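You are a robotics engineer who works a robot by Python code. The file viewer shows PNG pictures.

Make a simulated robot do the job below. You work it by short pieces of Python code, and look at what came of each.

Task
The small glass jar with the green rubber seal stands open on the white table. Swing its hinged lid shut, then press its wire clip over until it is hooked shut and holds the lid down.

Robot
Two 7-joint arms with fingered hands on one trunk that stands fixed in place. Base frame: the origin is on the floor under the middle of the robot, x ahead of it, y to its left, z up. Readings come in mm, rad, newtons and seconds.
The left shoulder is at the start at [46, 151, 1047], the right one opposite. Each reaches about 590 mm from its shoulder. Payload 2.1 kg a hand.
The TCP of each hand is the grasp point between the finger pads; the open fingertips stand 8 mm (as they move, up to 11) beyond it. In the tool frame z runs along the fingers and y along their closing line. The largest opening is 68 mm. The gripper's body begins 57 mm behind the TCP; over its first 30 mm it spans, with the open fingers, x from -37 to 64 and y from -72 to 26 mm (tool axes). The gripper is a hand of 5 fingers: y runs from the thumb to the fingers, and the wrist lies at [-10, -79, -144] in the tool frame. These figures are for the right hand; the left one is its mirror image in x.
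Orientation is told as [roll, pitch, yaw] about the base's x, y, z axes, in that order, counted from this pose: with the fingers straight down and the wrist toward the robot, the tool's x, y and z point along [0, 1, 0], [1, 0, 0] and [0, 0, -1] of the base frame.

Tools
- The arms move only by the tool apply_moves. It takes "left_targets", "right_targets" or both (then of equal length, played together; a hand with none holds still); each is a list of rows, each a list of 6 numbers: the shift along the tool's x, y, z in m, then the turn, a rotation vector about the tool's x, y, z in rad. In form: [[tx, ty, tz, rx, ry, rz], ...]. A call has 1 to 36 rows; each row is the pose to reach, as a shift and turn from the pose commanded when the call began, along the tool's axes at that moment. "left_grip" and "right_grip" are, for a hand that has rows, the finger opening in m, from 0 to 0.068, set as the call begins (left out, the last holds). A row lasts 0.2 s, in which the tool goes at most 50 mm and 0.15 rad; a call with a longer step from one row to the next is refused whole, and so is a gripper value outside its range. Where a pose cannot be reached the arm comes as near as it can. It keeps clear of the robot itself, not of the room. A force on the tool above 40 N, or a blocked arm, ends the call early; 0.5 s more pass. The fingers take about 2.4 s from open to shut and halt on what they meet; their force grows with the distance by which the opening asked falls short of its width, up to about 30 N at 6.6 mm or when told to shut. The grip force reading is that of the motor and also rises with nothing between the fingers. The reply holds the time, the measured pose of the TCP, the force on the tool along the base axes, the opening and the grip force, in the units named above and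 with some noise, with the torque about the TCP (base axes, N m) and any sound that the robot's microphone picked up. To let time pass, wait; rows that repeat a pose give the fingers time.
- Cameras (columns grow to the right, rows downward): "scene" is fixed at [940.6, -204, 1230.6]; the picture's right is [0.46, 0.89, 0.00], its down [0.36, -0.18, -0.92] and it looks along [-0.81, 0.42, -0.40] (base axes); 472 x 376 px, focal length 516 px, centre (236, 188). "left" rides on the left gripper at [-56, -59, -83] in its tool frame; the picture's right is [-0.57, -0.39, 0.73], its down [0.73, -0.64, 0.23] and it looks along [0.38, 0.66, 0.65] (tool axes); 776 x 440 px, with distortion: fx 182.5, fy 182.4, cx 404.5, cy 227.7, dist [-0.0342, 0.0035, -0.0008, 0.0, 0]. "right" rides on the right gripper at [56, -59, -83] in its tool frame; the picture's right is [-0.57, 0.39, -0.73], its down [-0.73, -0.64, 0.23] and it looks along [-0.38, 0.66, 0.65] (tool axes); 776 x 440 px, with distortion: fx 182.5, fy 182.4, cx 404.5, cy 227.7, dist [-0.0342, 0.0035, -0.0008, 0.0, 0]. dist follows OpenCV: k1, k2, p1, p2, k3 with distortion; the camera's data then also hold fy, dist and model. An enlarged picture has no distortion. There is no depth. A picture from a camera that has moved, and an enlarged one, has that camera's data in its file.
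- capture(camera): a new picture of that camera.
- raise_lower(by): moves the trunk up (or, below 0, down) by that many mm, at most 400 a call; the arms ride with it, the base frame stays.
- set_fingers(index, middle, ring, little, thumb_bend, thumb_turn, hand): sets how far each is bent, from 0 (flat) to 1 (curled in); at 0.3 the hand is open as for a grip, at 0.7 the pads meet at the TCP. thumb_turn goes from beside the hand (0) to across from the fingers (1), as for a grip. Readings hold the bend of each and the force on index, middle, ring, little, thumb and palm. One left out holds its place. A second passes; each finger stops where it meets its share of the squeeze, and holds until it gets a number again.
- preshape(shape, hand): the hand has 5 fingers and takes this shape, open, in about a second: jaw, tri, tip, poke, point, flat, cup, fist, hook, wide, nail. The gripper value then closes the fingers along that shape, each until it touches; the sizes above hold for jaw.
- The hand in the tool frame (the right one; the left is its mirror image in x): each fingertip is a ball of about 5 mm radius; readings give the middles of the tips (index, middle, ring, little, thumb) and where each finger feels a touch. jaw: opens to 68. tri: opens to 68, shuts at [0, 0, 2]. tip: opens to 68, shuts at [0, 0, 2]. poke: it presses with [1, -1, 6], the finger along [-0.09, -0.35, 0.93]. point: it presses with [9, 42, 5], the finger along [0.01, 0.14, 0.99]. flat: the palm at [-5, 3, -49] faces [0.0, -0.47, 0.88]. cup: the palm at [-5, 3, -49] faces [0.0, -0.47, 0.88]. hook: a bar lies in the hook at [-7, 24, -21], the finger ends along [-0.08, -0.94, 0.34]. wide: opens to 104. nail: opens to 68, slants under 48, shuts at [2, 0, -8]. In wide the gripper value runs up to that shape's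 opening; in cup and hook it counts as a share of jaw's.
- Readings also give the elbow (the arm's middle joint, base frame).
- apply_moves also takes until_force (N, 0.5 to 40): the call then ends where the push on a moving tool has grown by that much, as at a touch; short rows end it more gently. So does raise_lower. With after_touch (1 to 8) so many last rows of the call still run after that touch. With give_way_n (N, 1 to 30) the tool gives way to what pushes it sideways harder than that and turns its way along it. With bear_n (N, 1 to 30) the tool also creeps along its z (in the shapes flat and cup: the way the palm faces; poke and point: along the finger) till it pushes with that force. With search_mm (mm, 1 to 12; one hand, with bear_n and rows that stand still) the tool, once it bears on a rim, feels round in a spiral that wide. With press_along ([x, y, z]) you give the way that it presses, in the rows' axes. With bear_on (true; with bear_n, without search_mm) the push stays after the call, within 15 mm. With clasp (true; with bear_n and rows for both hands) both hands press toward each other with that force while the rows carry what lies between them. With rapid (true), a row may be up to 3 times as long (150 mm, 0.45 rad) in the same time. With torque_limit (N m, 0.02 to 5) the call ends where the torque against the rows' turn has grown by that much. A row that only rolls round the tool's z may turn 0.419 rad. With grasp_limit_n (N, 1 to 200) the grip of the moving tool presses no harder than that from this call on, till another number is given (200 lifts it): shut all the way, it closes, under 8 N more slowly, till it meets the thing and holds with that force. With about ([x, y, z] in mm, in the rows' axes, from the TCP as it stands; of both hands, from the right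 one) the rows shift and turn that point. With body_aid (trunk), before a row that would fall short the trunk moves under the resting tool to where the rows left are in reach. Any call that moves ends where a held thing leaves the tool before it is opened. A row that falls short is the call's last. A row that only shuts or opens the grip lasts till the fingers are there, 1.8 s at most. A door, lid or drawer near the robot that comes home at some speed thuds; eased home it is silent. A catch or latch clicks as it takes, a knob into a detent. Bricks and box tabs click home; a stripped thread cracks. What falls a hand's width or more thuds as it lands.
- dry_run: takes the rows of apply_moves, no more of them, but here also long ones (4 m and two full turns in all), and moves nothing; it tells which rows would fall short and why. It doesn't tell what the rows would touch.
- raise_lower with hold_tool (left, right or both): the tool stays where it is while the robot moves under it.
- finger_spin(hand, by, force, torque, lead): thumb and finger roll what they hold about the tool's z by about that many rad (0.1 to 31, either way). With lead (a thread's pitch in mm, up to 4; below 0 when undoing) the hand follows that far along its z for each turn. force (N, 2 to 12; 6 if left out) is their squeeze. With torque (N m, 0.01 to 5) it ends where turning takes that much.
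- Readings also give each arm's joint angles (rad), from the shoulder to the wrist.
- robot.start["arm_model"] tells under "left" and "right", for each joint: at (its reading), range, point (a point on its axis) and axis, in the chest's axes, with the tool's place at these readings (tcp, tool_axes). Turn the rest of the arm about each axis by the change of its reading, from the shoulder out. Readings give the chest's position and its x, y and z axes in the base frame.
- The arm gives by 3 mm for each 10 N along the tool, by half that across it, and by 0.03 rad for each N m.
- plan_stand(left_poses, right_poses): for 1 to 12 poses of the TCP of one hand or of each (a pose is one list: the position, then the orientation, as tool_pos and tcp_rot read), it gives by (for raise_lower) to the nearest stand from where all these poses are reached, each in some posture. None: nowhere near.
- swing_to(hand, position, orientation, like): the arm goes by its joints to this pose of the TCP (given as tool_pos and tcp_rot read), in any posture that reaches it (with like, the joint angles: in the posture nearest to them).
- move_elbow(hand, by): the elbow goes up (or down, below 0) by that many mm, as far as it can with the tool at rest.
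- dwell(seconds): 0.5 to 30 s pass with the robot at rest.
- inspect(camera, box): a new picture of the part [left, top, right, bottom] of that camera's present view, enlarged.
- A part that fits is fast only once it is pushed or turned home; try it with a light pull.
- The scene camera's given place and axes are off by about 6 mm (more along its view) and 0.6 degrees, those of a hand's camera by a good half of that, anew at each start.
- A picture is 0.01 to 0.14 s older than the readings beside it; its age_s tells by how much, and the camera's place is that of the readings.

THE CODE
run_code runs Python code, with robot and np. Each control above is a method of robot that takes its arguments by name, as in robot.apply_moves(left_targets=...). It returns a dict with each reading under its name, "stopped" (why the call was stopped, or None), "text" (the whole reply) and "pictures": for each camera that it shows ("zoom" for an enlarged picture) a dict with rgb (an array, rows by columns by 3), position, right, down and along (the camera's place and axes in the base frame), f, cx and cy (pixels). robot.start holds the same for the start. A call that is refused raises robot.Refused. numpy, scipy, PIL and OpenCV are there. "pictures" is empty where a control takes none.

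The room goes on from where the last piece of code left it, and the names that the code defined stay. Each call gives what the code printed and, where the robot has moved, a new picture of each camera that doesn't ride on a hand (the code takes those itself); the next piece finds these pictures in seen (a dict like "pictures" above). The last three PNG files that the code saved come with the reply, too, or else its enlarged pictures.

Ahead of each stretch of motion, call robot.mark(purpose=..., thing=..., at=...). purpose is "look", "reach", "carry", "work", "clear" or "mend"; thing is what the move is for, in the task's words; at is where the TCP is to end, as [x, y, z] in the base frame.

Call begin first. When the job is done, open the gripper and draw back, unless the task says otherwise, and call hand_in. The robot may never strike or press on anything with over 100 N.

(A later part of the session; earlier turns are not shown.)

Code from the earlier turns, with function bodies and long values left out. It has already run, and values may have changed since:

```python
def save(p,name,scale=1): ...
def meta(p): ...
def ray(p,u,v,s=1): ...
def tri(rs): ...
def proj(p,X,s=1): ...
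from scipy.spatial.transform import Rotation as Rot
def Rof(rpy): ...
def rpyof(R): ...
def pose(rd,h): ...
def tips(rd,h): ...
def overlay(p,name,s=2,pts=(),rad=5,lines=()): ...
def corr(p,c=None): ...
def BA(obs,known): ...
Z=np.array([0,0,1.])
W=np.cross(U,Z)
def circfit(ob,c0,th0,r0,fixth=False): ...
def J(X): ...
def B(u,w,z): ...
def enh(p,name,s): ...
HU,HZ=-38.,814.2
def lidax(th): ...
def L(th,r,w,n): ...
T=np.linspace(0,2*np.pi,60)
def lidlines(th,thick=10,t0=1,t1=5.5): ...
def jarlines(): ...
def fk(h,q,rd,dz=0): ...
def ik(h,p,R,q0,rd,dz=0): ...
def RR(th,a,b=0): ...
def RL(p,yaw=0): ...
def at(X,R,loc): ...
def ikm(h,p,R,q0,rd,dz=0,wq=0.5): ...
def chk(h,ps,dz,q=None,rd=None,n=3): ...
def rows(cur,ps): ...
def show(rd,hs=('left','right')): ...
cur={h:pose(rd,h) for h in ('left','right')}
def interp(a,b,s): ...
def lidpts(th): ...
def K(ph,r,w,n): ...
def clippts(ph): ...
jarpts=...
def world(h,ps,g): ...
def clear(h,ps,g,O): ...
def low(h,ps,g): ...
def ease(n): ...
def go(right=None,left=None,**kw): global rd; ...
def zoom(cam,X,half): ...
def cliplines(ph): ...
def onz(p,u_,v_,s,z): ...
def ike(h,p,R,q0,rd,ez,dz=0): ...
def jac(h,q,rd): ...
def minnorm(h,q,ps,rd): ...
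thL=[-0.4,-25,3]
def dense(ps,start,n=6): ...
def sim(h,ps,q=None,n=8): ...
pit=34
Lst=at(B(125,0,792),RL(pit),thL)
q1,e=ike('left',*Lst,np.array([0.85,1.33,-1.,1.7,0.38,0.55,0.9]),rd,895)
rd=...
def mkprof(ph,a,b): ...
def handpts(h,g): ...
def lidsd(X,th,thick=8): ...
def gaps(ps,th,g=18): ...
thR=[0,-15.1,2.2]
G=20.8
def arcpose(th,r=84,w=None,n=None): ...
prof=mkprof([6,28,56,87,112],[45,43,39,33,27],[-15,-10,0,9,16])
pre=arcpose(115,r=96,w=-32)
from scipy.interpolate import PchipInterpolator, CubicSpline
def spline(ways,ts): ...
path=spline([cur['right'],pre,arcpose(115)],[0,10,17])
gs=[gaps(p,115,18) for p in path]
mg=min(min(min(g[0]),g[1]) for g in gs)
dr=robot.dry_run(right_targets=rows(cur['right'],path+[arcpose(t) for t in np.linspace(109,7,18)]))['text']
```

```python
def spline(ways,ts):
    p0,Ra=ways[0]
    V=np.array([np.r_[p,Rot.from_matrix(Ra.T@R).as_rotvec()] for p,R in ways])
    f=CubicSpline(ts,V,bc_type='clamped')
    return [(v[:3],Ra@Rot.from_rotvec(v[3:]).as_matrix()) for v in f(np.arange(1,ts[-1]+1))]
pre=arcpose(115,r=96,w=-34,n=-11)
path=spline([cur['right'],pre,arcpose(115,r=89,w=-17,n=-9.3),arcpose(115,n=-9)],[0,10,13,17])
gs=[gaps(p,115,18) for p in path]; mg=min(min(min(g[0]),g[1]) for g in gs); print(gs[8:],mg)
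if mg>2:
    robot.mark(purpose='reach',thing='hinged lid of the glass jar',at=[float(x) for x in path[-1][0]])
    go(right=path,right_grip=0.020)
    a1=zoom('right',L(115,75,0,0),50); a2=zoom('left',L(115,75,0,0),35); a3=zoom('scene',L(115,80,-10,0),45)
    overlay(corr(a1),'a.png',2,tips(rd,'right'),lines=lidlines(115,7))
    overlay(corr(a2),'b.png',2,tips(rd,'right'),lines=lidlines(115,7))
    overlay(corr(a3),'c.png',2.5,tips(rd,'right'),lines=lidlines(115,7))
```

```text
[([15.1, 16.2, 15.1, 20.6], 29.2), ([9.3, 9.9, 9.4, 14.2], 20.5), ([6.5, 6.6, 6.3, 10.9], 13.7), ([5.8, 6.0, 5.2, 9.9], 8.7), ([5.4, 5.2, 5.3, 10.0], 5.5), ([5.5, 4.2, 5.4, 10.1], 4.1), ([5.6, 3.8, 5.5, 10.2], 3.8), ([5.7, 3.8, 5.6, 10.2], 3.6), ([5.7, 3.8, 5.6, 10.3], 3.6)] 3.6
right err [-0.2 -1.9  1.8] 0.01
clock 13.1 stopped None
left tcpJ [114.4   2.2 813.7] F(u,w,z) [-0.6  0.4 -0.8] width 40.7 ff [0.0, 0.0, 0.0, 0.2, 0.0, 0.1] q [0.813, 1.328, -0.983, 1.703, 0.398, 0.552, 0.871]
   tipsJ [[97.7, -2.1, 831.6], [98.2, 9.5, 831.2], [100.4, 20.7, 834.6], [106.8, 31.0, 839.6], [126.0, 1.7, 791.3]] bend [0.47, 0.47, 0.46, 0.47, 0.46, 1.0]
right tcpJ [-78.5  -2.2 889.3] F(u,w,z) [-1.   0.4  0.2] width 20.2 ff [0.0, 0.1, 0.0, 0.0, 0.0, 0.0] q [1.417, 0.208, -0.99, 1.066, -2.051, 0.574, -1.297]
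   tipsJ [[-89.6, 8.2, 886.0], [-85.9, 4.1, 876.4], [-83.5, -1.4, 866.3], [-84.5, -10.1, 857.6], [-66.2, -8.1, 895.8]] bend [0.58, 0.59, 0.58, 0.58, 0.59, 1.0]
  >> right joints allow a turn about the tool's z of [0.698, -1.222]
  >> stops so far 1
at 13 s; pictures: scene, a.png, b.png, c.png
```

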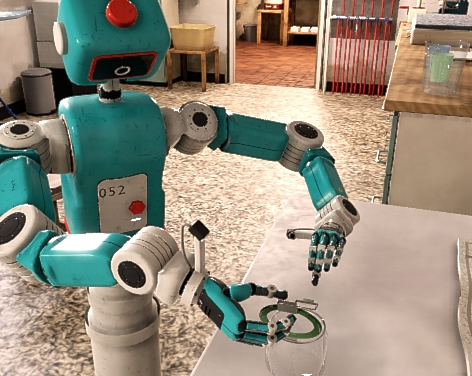

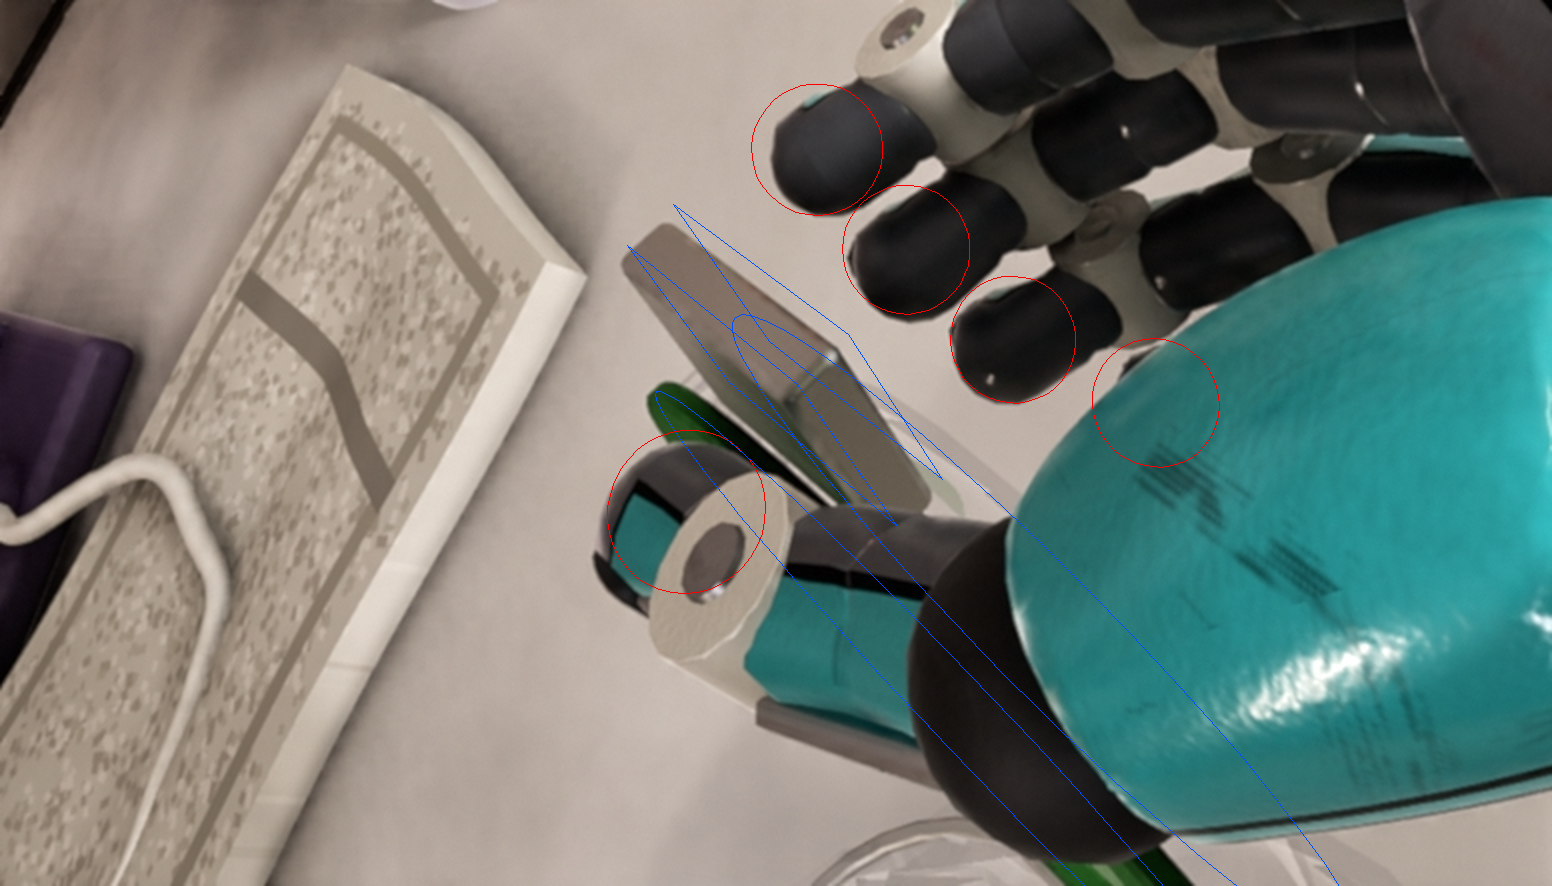

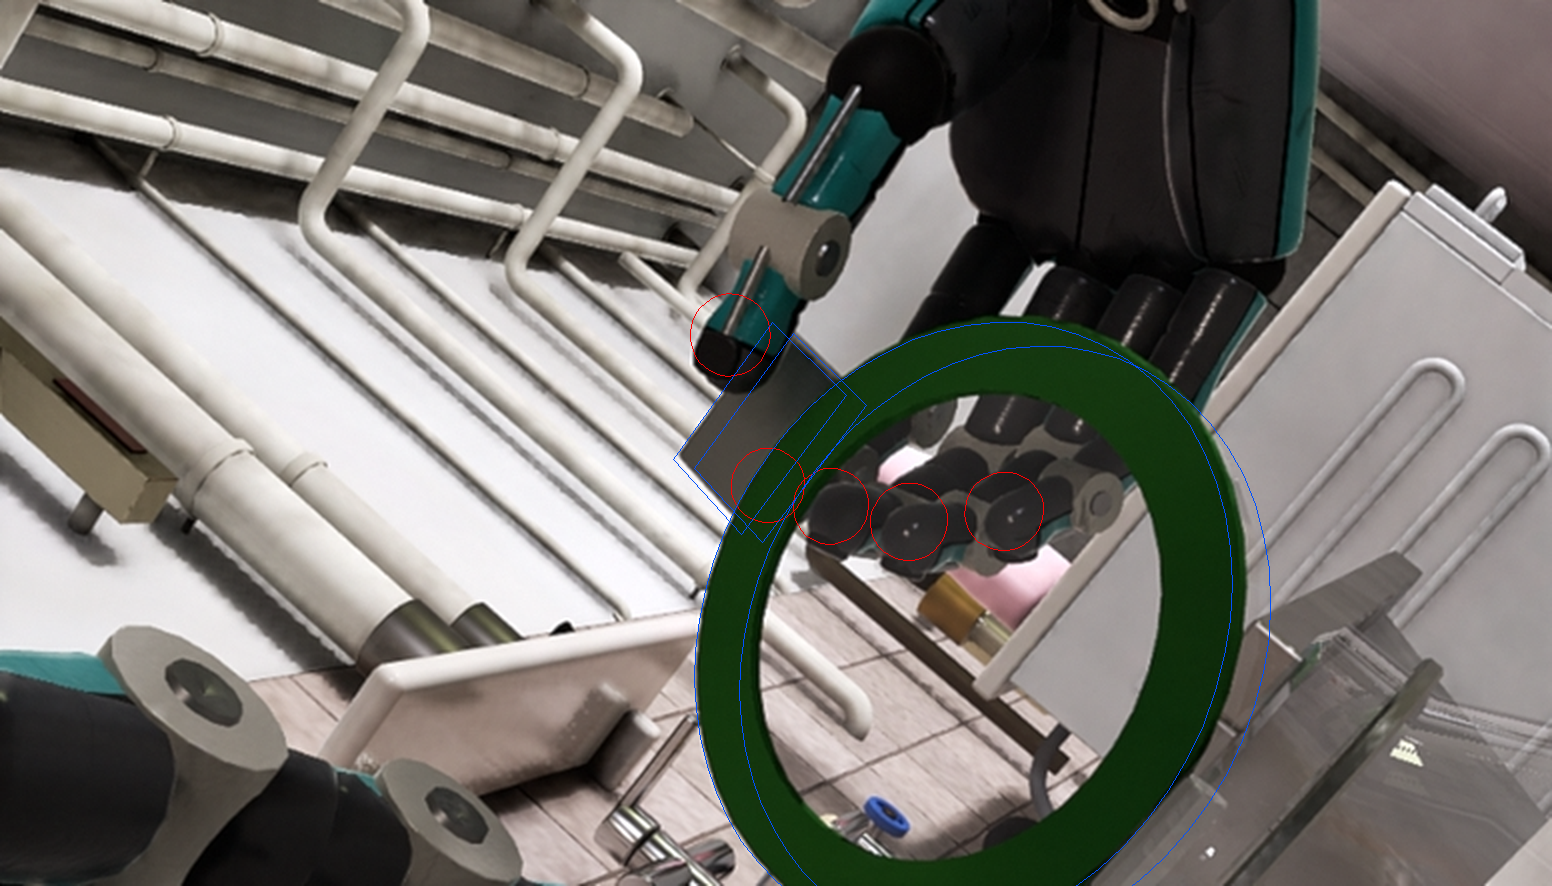

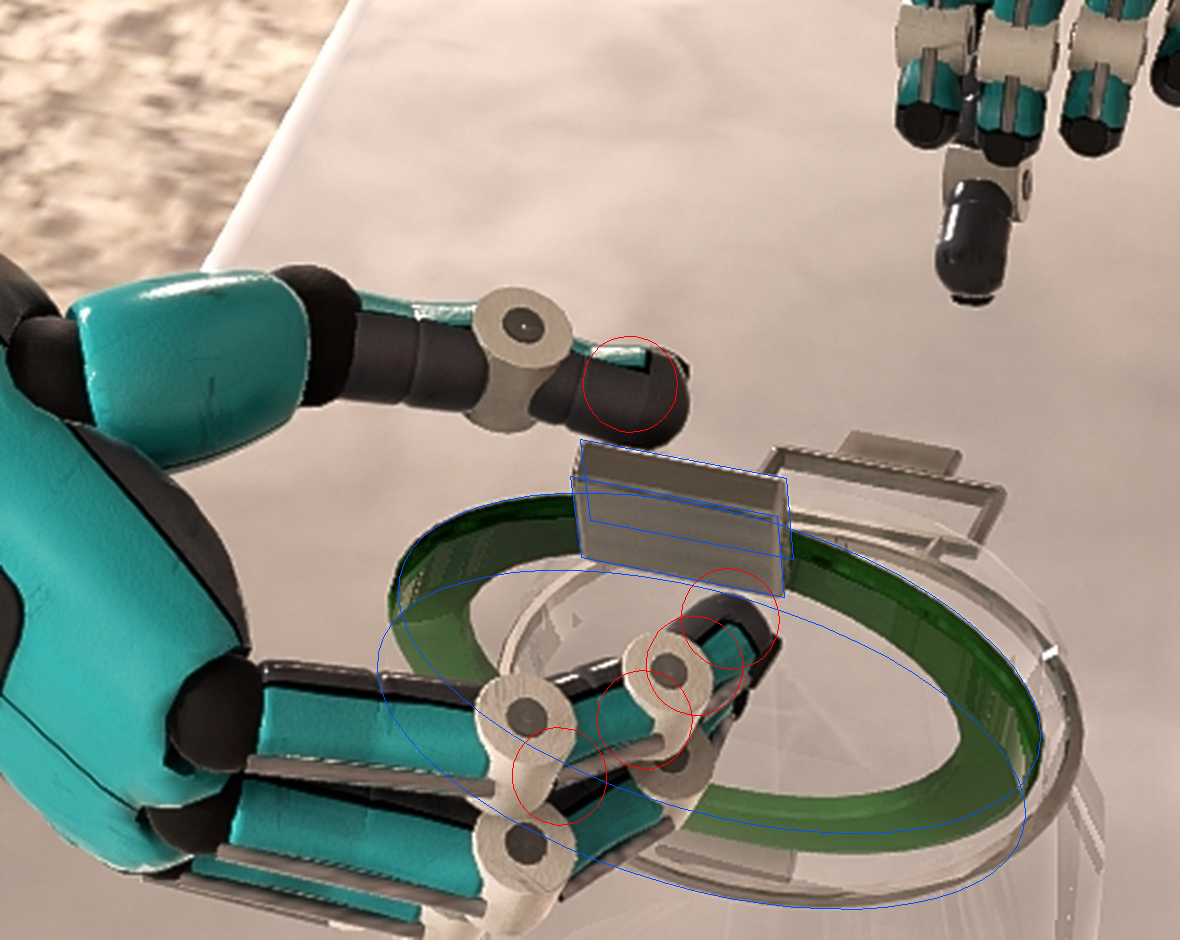

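```python
ths=115-(115-45)*ease(14)
path=[arcpose(t,r=83.5) for t in ths]
robot.mark(purpose='work',thing='hinged lid of the glass jar',at=[float(x) for x in path[-1][0]])
go(right=path)
def look3(th,Xr,ph=-18.3,hs=('right',)):
    global a1,a2,a3
    a1=zoom('right',Xr,70); a2=zoom('left',Xr,55); a3=zoom('scene',Xr,45)
    tp=np.concatenate([tips(rd,h) for h in hs]); ls=lidlines(th,7)+cliplines(ph)
    overlay(corr(a1),'a.png',2,tp,lines=ls);overlay(corr(a2),'b.png',2,tp,lines=ls);overlay(corr(a3),'c.png',2.5,tp,lines=ls)
look3(45,B(20,0,845))
```

```text
Traceback (most recent call last):
  File "code26", line 4, in <module>
    go(right=path)
    ~~^^^^^^^^^^^^
  File "code15", line 6, in go
    rd=robot.apply_moves(**a,**kw)
Refused: row 7 steps farther than a row can; nothing moved
at 13 s; pictures: scene
```

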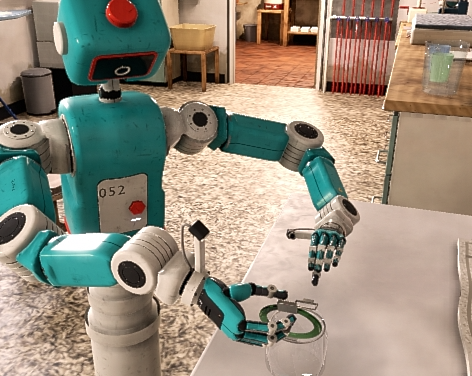

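```python
def ease(n,k=0.6):
    s=np.linspace(0,1,n+1)[1:]; return s-np.sin(2*np.pi*s)/(2*np.pi)*k
def look3(th,Xr,ph=-18.3,hs=('right',)):
    global a1,a2,a3
    a1=zoom('right',Xr,70); a2=zoom('left',Xr,55); a3=zoom('scene',Xr,45)
    tp=np.concatenate([tips(rd,h) for h in hs]); ls=lidlines(th,7)+cliplines(ph)
    overlay(corr(a1),'a.png',2,tp,lines=ls);overlay(corr(a2),'b.png',2,tp,lines=ls);overlay(corr(a3),'c.png',2.5,tp,lines=ls)
path=[arcpose(t,r=83.5) for t in 115-70*ease(18)]
robot.mark(purpose='work',thing='hinged lid of the glass jar',at=[float(x) for x in path[-1][0]])
go(right=path)
look3(45,B(20,0,845))
```

```text
right err [ 0.  -2.5  0. ] 0.006
clock 16.9 stopped None
left tcpJ [114.5   2.4 813.6] F(u,w,z) [-0.3 -0.7 -0.6] width 40.7 ff [0.0, 0.0, 0.0, 0.1, 0.0, 0.0] q [0.813, 1.326, -0.983, 1.702, 0.398, 0.552, 0.871]
   tipsJ [[97.9, -2.0, 831.5], [98.4, 9.6, 831.1], [100.6, 20.8, 834.5], [106.9, 31.1, 839.5], [126.1, 1.8, 791.2]] bend [0.47, 0.47, 0.46, 0.47, 0.46, 1.0]
right tcpJ [ 18.1   0.1 878.2] F(u,w,z) [-1.6  0.3  0.5] width 20.4 ff [0.0, 0.1, 0.0, 0.1, 0.1, 0.0] q [1.363, 0.211, -1.216, 1.306, -2.646, 0.162, -1.789]
   tipsJ [[15.9, 11.8, 888.2], [7.4, 11.8, 881.1], [-2.5, 10.9, 874.9], [-13.9, 6.8, 872.1], [25.3, -9.0, 868.6]] bend [0.58, 0.59, 0.58, 0.58, 0.58, 1.0]
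  >> right joints allow a turn about the tool's z of [1.92, -0.873]
  >> stops so far 1
at 17 s; pictures: scene, a.png, b.png, c.png
```

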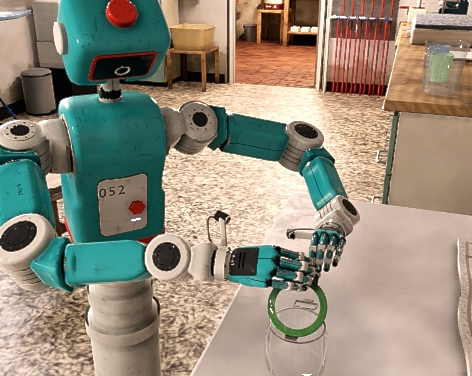

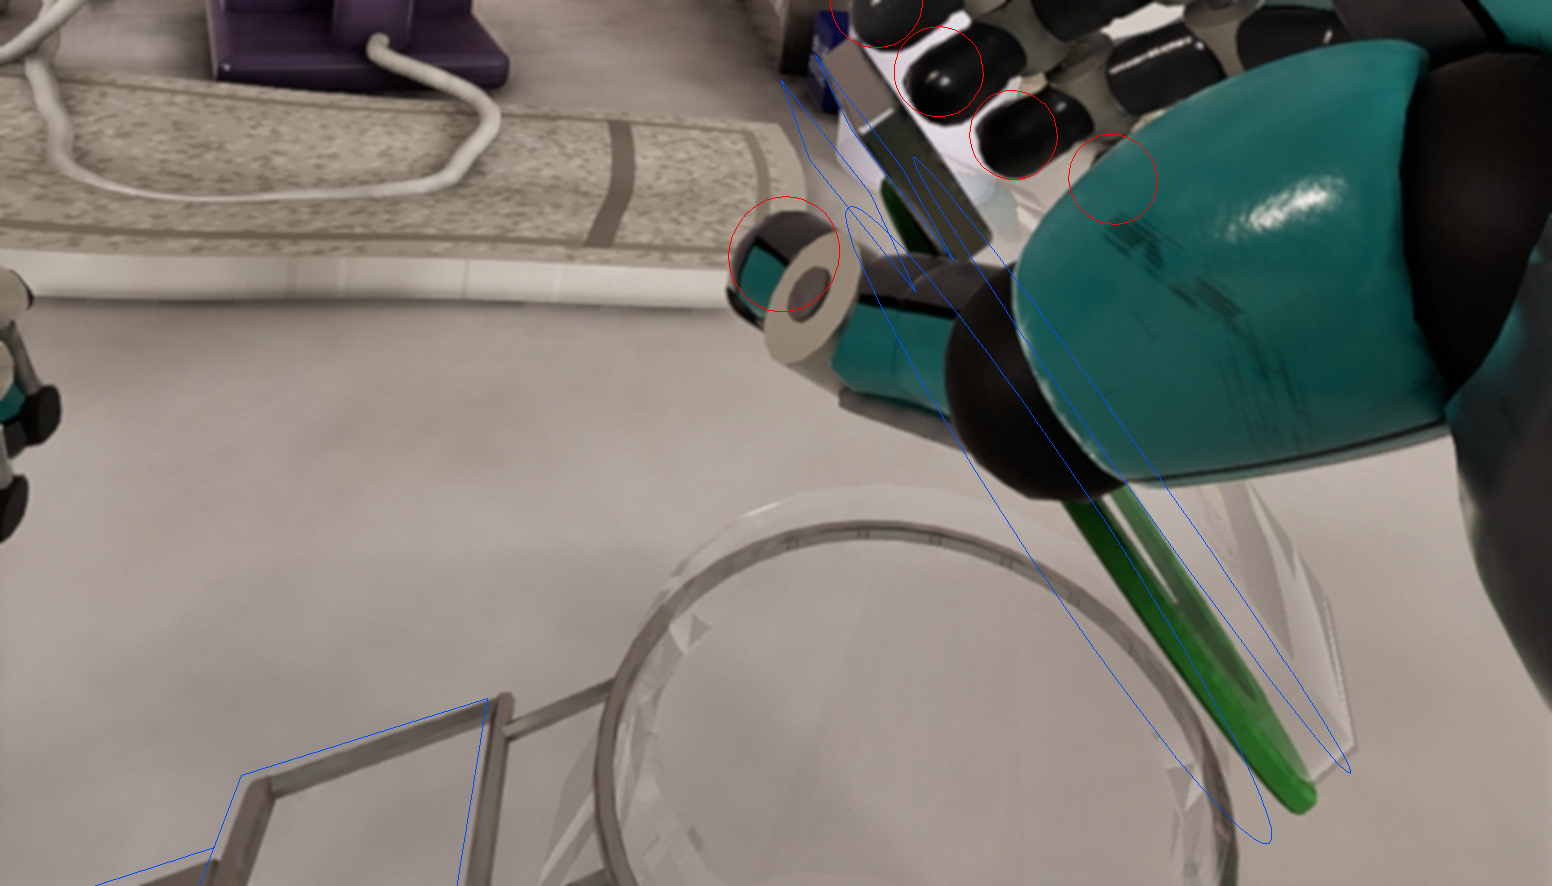

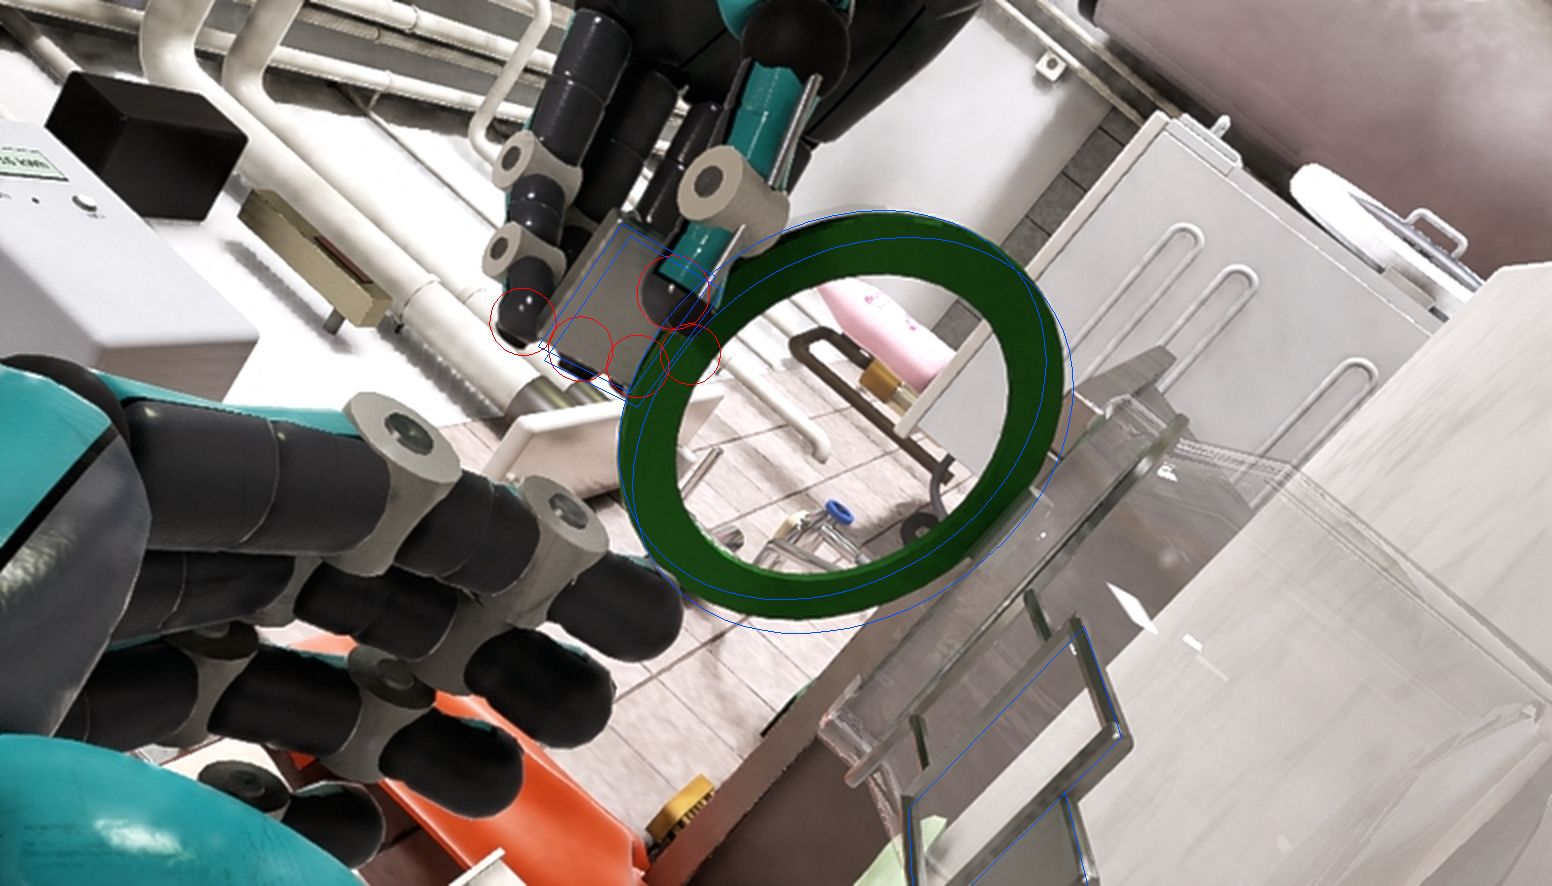

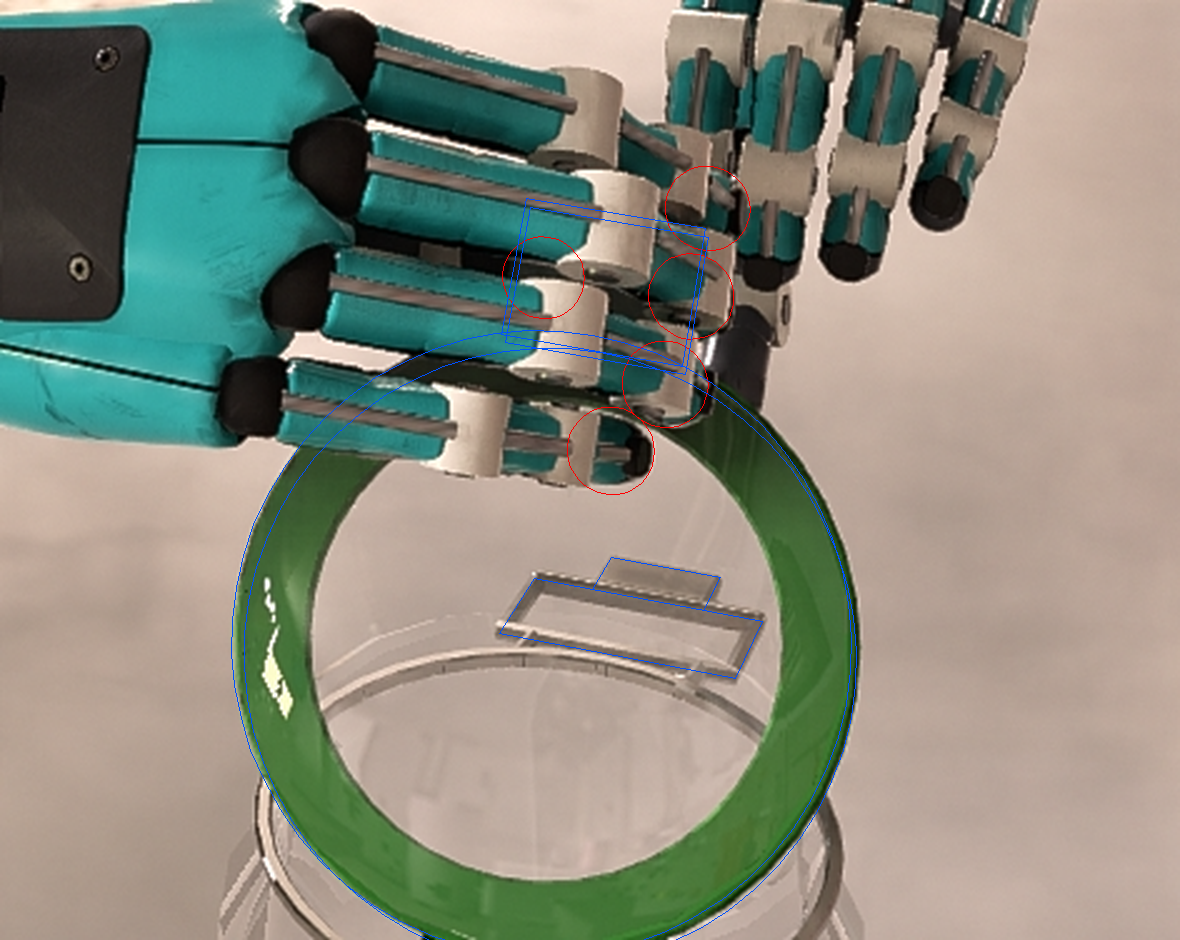

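```python
zz=robot.inspect(camera='right',box=[350,270,470,400])['pictures']['zoom'];zz['cam']='right'
zz=zoom('right',L(49,25,0,5),45)
ls=lidlines(49,7)+[[L(49,38+r*np.cos(t),r*np.sin(t),n) for t in T] for r,n in [(24,11)]]
overlay(corr(zz),'a.png',2,lines=ls); enh(zz,'b.png',2)
mid=[-7,38.7,3]
def presspose(th,n=16,r=38,w=2,a=None):
    k=[0,49]
    return at(L(th,r,w,n),RR(np.interp(th,k,[2,46]),np.interp(th,k,[58,50]),np.interp(th,k,[-8,5])),mid)
endp=presspose(47,n=21)
m1=interp(cur['right'],endp,.5); e,n_=lidax(48); m1=(m1[0]+e*13-W*7,m1[1])
ph1=spline([cur['right'],m1,endp],[0,7,13])
for i,p in enumerate(ph1):
    t=(i+1)*.2
    out=[]
    for g in (min(68,20+28*max(0,t-.3)),min(68,20+28*(t+.3))):
        X,r=world('right',p,g); d=lidsd(X,49,9)-r; out.append((round(d[:40].min(),1),round(d[40:].min(),1)))
    print(i,J(p[0]).round(),out)
for th in (40,20,0): print(th,clear('right',presspose(th),68,jarpts),low('right',presspose(th),68),gaps(presspose(th),th,68))
sim('right',[m1,endp]+[presspose(t) for t in (35,20,0)])
```

```text
0 [ 18.   2. 878.] [(np.float64(-1.6), np.float64(6.5)), (np.float64(3.5), np.float64(9.1))]
1 [ 19.  -1. 879.] [(np.float64(-1.0), np.float64(8.4)), (np.float64(5.4), np.float64(11.6))]
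2 [ 19.  -4. 879.] [(np.float64(0.5), np.float64(11.8)), (np.float64(7.1), np.float64(14.8))]
3 [ 19.  -8. 878.] [(np.float64(1.9), np.float64(15.0)), (np.float64(8.6), np.float64(17.8))]
4 [ 19. -12. 877.] [(np.float64(3.1), np.float64(18.2)), (np.float64(9.5), np.float64(19.9))]
5 [ 18. -16. 875.] [(np.float64(3.0), np.float64(21.0)), (np.float64(9.5), np.float64(21.6))]
6 [ 15. -20. 872.] [(np.float64(3.3), np.float64(22.6)), (np.float64(9.7), np.float64(22.6))]
7 [ 12. -23. 868.] [(np.float64(4.4), np.float64(22.7)), (np.float64(8.7), np.float64(22.7))]
8 [  7. -26. 862.] [(np.float64(4.9), np.float64(22.3)), (np.float64(7.1), np.float64(22.3))]
9 [  3. -27. 857.] [(np.float64(6.2), np.float64(21.9)), (np.float64(6.4), np.float64(21.9))]
10 [ -1. -28. 852.] [(np.float64(5.8), np.float64(21.7)), (np.float64(5.8), np.float64(21.7))]
11 [ -4. -29. 848.] [(np.float64(5.4), np.float64(21.6)), (np.float64(5.4), np.float64(21.6))]
12 [ -5. -29. 847.] [(np.float64(5.3), np.float64(21.6)), (np.float64(5.3), np.float64(21.6))]
40 23.8 814.8 ([3.1, 3.5, 6.1, 13.9], 23.5)
20 20.6 797.7 ([3.6, 3.6, 5.9, 13.6], 24.3)
0 19.8 785.4 ([4.0, 3.6, 5.6, 13.3], 24.9)
right min elbow z 877.0 max dq 0.03
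    [ 1.43  0.31 -1.31  1.42 -2.53  0.27 -1.74] elbJ [ -55. -378.  886.] wrJ [ -25. -177.  899.]
    [ 1.56  0.36 -1.52  1.37 -2.32  0.2  -1.76] elbJ [ -65. -384.  907.] wrJ [ -45. -182.  891.]
    [ 1.57  0.35 -1.57  1.38 -2.39  0.18 -1.85] elbJ [ -64. -382.  909.] wrJ [ -39. -181.  886.]
    [ 1.66  0.33 -1.7   1.37 -2.44  0.15 -1.94] elbJ [ -63. -377.  923.] wrJ [ -36. -179.  887.]
    [ 1.79  0.28 -1.89  1.36 -2.48  0.14 -2.05] elbJ [ -58. -367.  947.] wrJ [ -30. -174.  891.]
at 17 s; pictures: a.png, b.png
```

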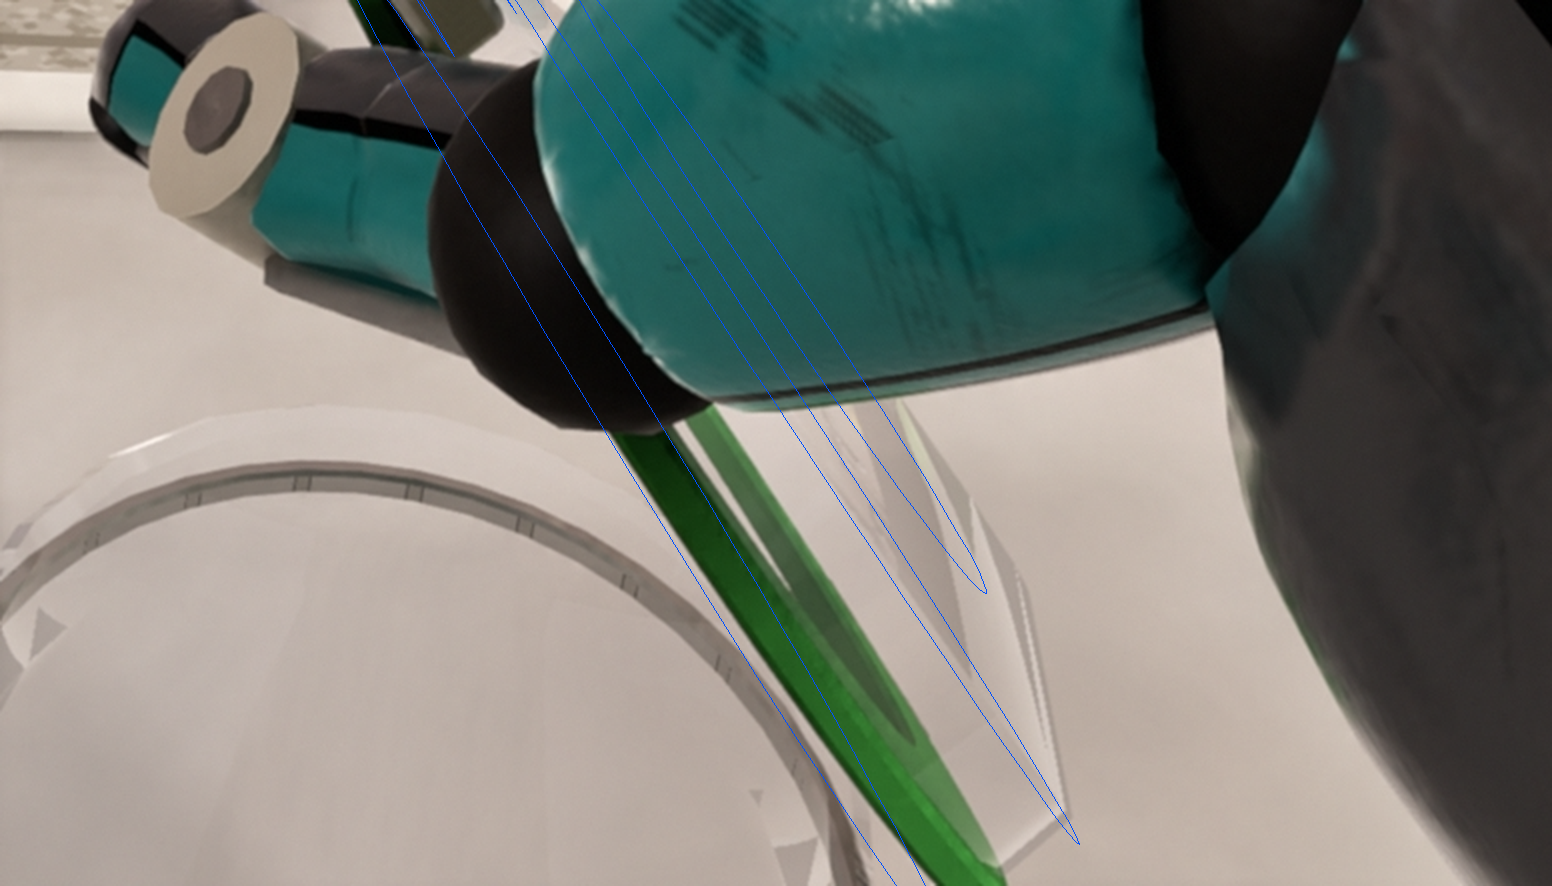

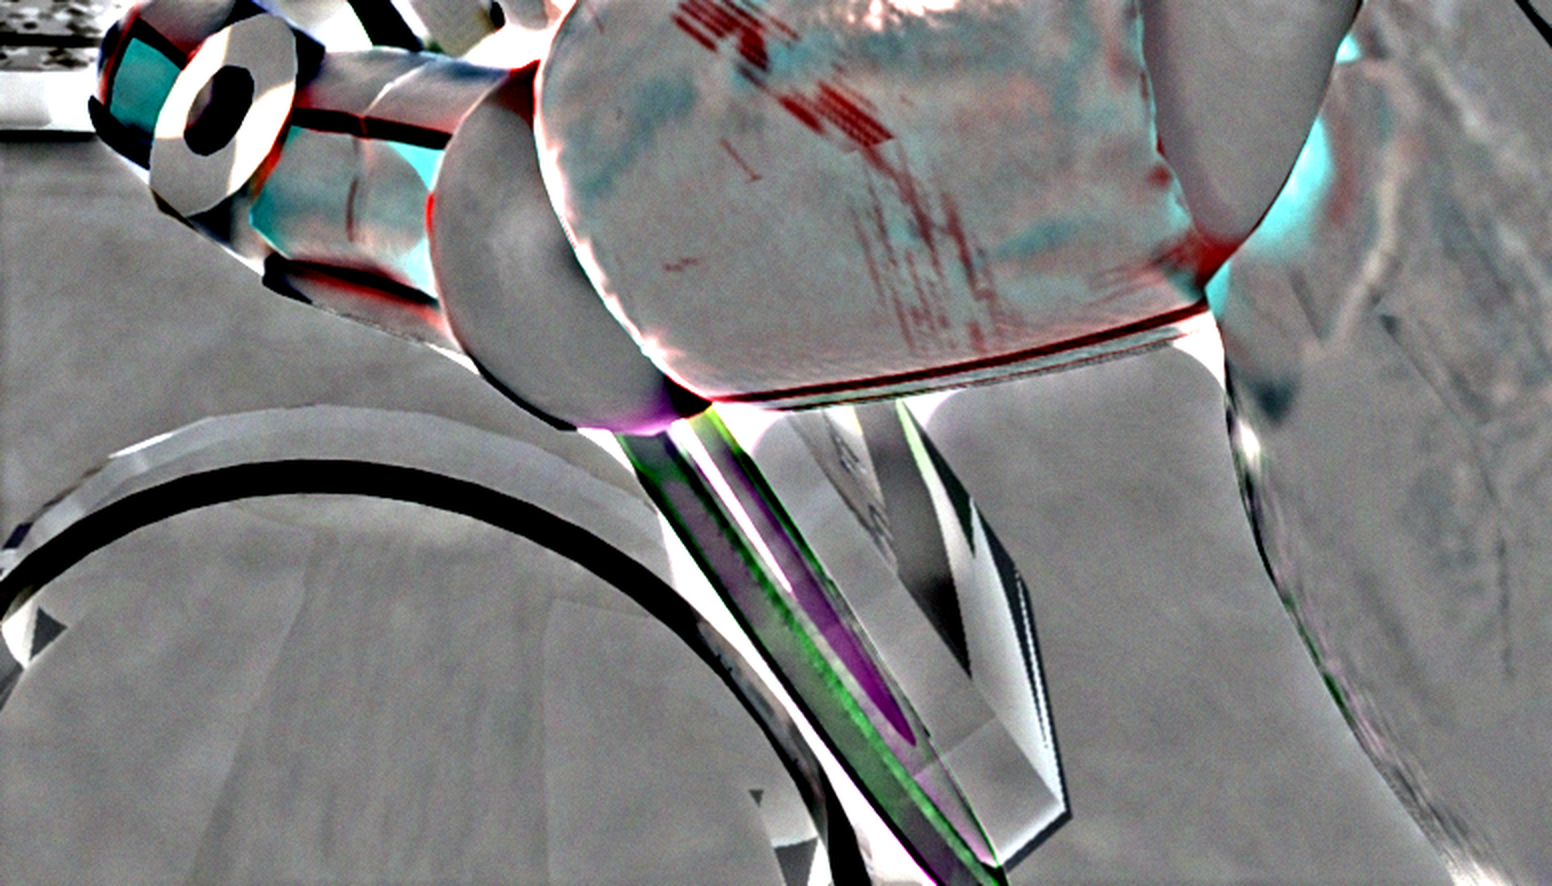

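```python
endp=presspose(47,n=24,r=43)
m1=interp(cur['right'],endp,.5); e,n_=lidax(48); m1=(m1[0]+e*11-W*7+n_*2,m1[1])
path=spline([cur['right'],m1,endp,presspose(36,19.5,40),presspose(23,19,39),presspose(12,19,39)],[0,7,12,16,19,23])
for i,p in enumerate(path[:13]):
    X,r=world('right',p,min(68,20+28*max(0,(i+1)*.2))); D=X[[0,10,20,30]]-B(HU,0,HZ); e,n_=lidax(49); print((D@e).round(),(D@n_).round(1))
robot.mark(purpose='work',thing='hinged lid of the glass jar',at=[float(x) for x in presspose(0,19,39)[0]])
go(right=path,right_grip=0.068)
if rd['stopped'] is None:
    p0=presspose(0,19,39)
    path=[presspose(t,19,39) for t in (9,6,3,0)]+[(p0[0]-Z*d,p0[1]) for d in (1.5,3,4.5,6,7.5,9,10.5)]
    go(right=path,until_force=5)
look3(0,B(30,0,820))
```

```text
[92. 81. 70. 60.] [10.  11.4 14.5 22. ]
[92. 82. 71. 61.] [12.1 13.4 16.6 24.1]
[93. 82. 71. 62.] [14.2 15.5 18.7 26.3]
[93. 82. 71. 62.] [16.3 17.6 20.8 28.5]
[92. 81. 70. 61.] [18.5 19.8 22.9 30.6]
[90. 79. 68. 58.] [20.7 21.9 25.  32.7]
[86. 75. 64. 55.] [22.8 23.9 27.  34.8]
[80. 69. 58. 49.] [24.9 25.9 28.9 36.6]
[73. 62. 51. 42.] [25.8 26.7 29.6 37.4]
[66. 55. 44. 35.] [25.2 26.  28.9 36.7]
[59. 48. 38. 29.] [24.  24.8 27.7 35.6]
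[55. 44. 33. 24.] [22.1 23.  26.1 34.2]
[53. 42. 31. 23.] [19.3 20.5 23.8 32.2]
right err [-2.2 -1.7  0.1] 0.008
clock 21.8 stopped None
left tcpJ [114.4   2.3 813.6] F(u,w,z) [0.6 0.8 1. ] width 40.7 ff [0.1, 0.1, 0.1, 0.0, 0.0, 0.1] q [0.813, 1.326, -0.983, 1.7, 0.398, 0.553, 0.871]
   tipsJ [[97.8, -2.1, 831.5], [98.3, 9.5, 831.1], [100.5, 20.7, 834.5], [106.8, 31.1, 839.5], [126.1, 1.7, 791.2]] bend [0.47, 0.47, 0.46, 0.47, 0.46, 1.0]
right tcpJ [  2.2 -33.9 823.3] F(u,w,z) [-0.4 -0.1  1. ] width 64.3 ff [0.0, 0.0, 0.0, 0.0, 0.0, 0.0] q [1.66, 0.356, -1.674, 1.424, -2.302, 0.202, -2.222]
   tipsJ [[4.8, -2.8, 841.0], [-6.3, -1.2, 842.1], [-16.9, -0.2, 841.7], [-31.1, -7.2, 848.7], [4.2, -64.8, 801.2]] bend [0.32, 0.3, 0.3, 0.31, 0.34, 0.98]
  >> right joints allow a turn about the tool's z of [2.269, -1.047]
  >> heard thud
  >> stops so far 1
right err [-0.9 -2.3  9.5] 0.012
clock 24.2 stopped stopped in row 9 (right hand): the force on the tool changed by as much as was asked; the commanded pose now lies on the row's line, as far along as the tool got
left tcpJ [114.5   2.4 813.6] F(u,w,z) [-0.1  0.4  0.6] width 40.7 ff [0.0, 0.0, 0.0, 0.0, 0.1, 0.1] q [0.813, 1.325, -0.984, 1.698, 0.396, 0.555, 0.873]
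   tipsJ [[97.9, -2.0, 831.5], [98.4, 9.6, 831.1], [100.6, 20.8, 834.5], [107.0, 31.1, 839.5], [126.1, 1.8, 791.2]] bend [0.47, 0.47, 0.46, 0.47, 0.46, 1.0]
right tcpJ [  2.9 -35.4 814.3] F(u,w,z) [0.4 0.3 2.9] width 64.8 ff [1.2, 1.7, 0.0, 0.0, 0.0, 0.0] q [1.7, 0.333, -1.738, 1.429, -2.361, 0.227, -2.297]
   tipsJ [[11.5, -3.0, 833.0], [0.4, 0.4, 832.9], [-10.7, -0.6, 835.3], [-23.7, -6.7, 845.0], [-1.0, -67.6, 792.3]] bend [0.3, 0.3, 0.3, 0.31, 0.34, 0.98]
  >> right_touch [[4.0, 36.0, 4.9], [-7.4, 37.2, 5.2], None, None, None]
  >> right joints allow a turn about the tool's z of [2.269, -1.047]
  >> stops so far 1
  >> stopped in row 9 (right hand) the force on the tool changed by as much as was asked; the commanded pose now lies on the row's line, as far along as the tool got
at 24 s; pictures: scene, a.png, b.png, c.png
```

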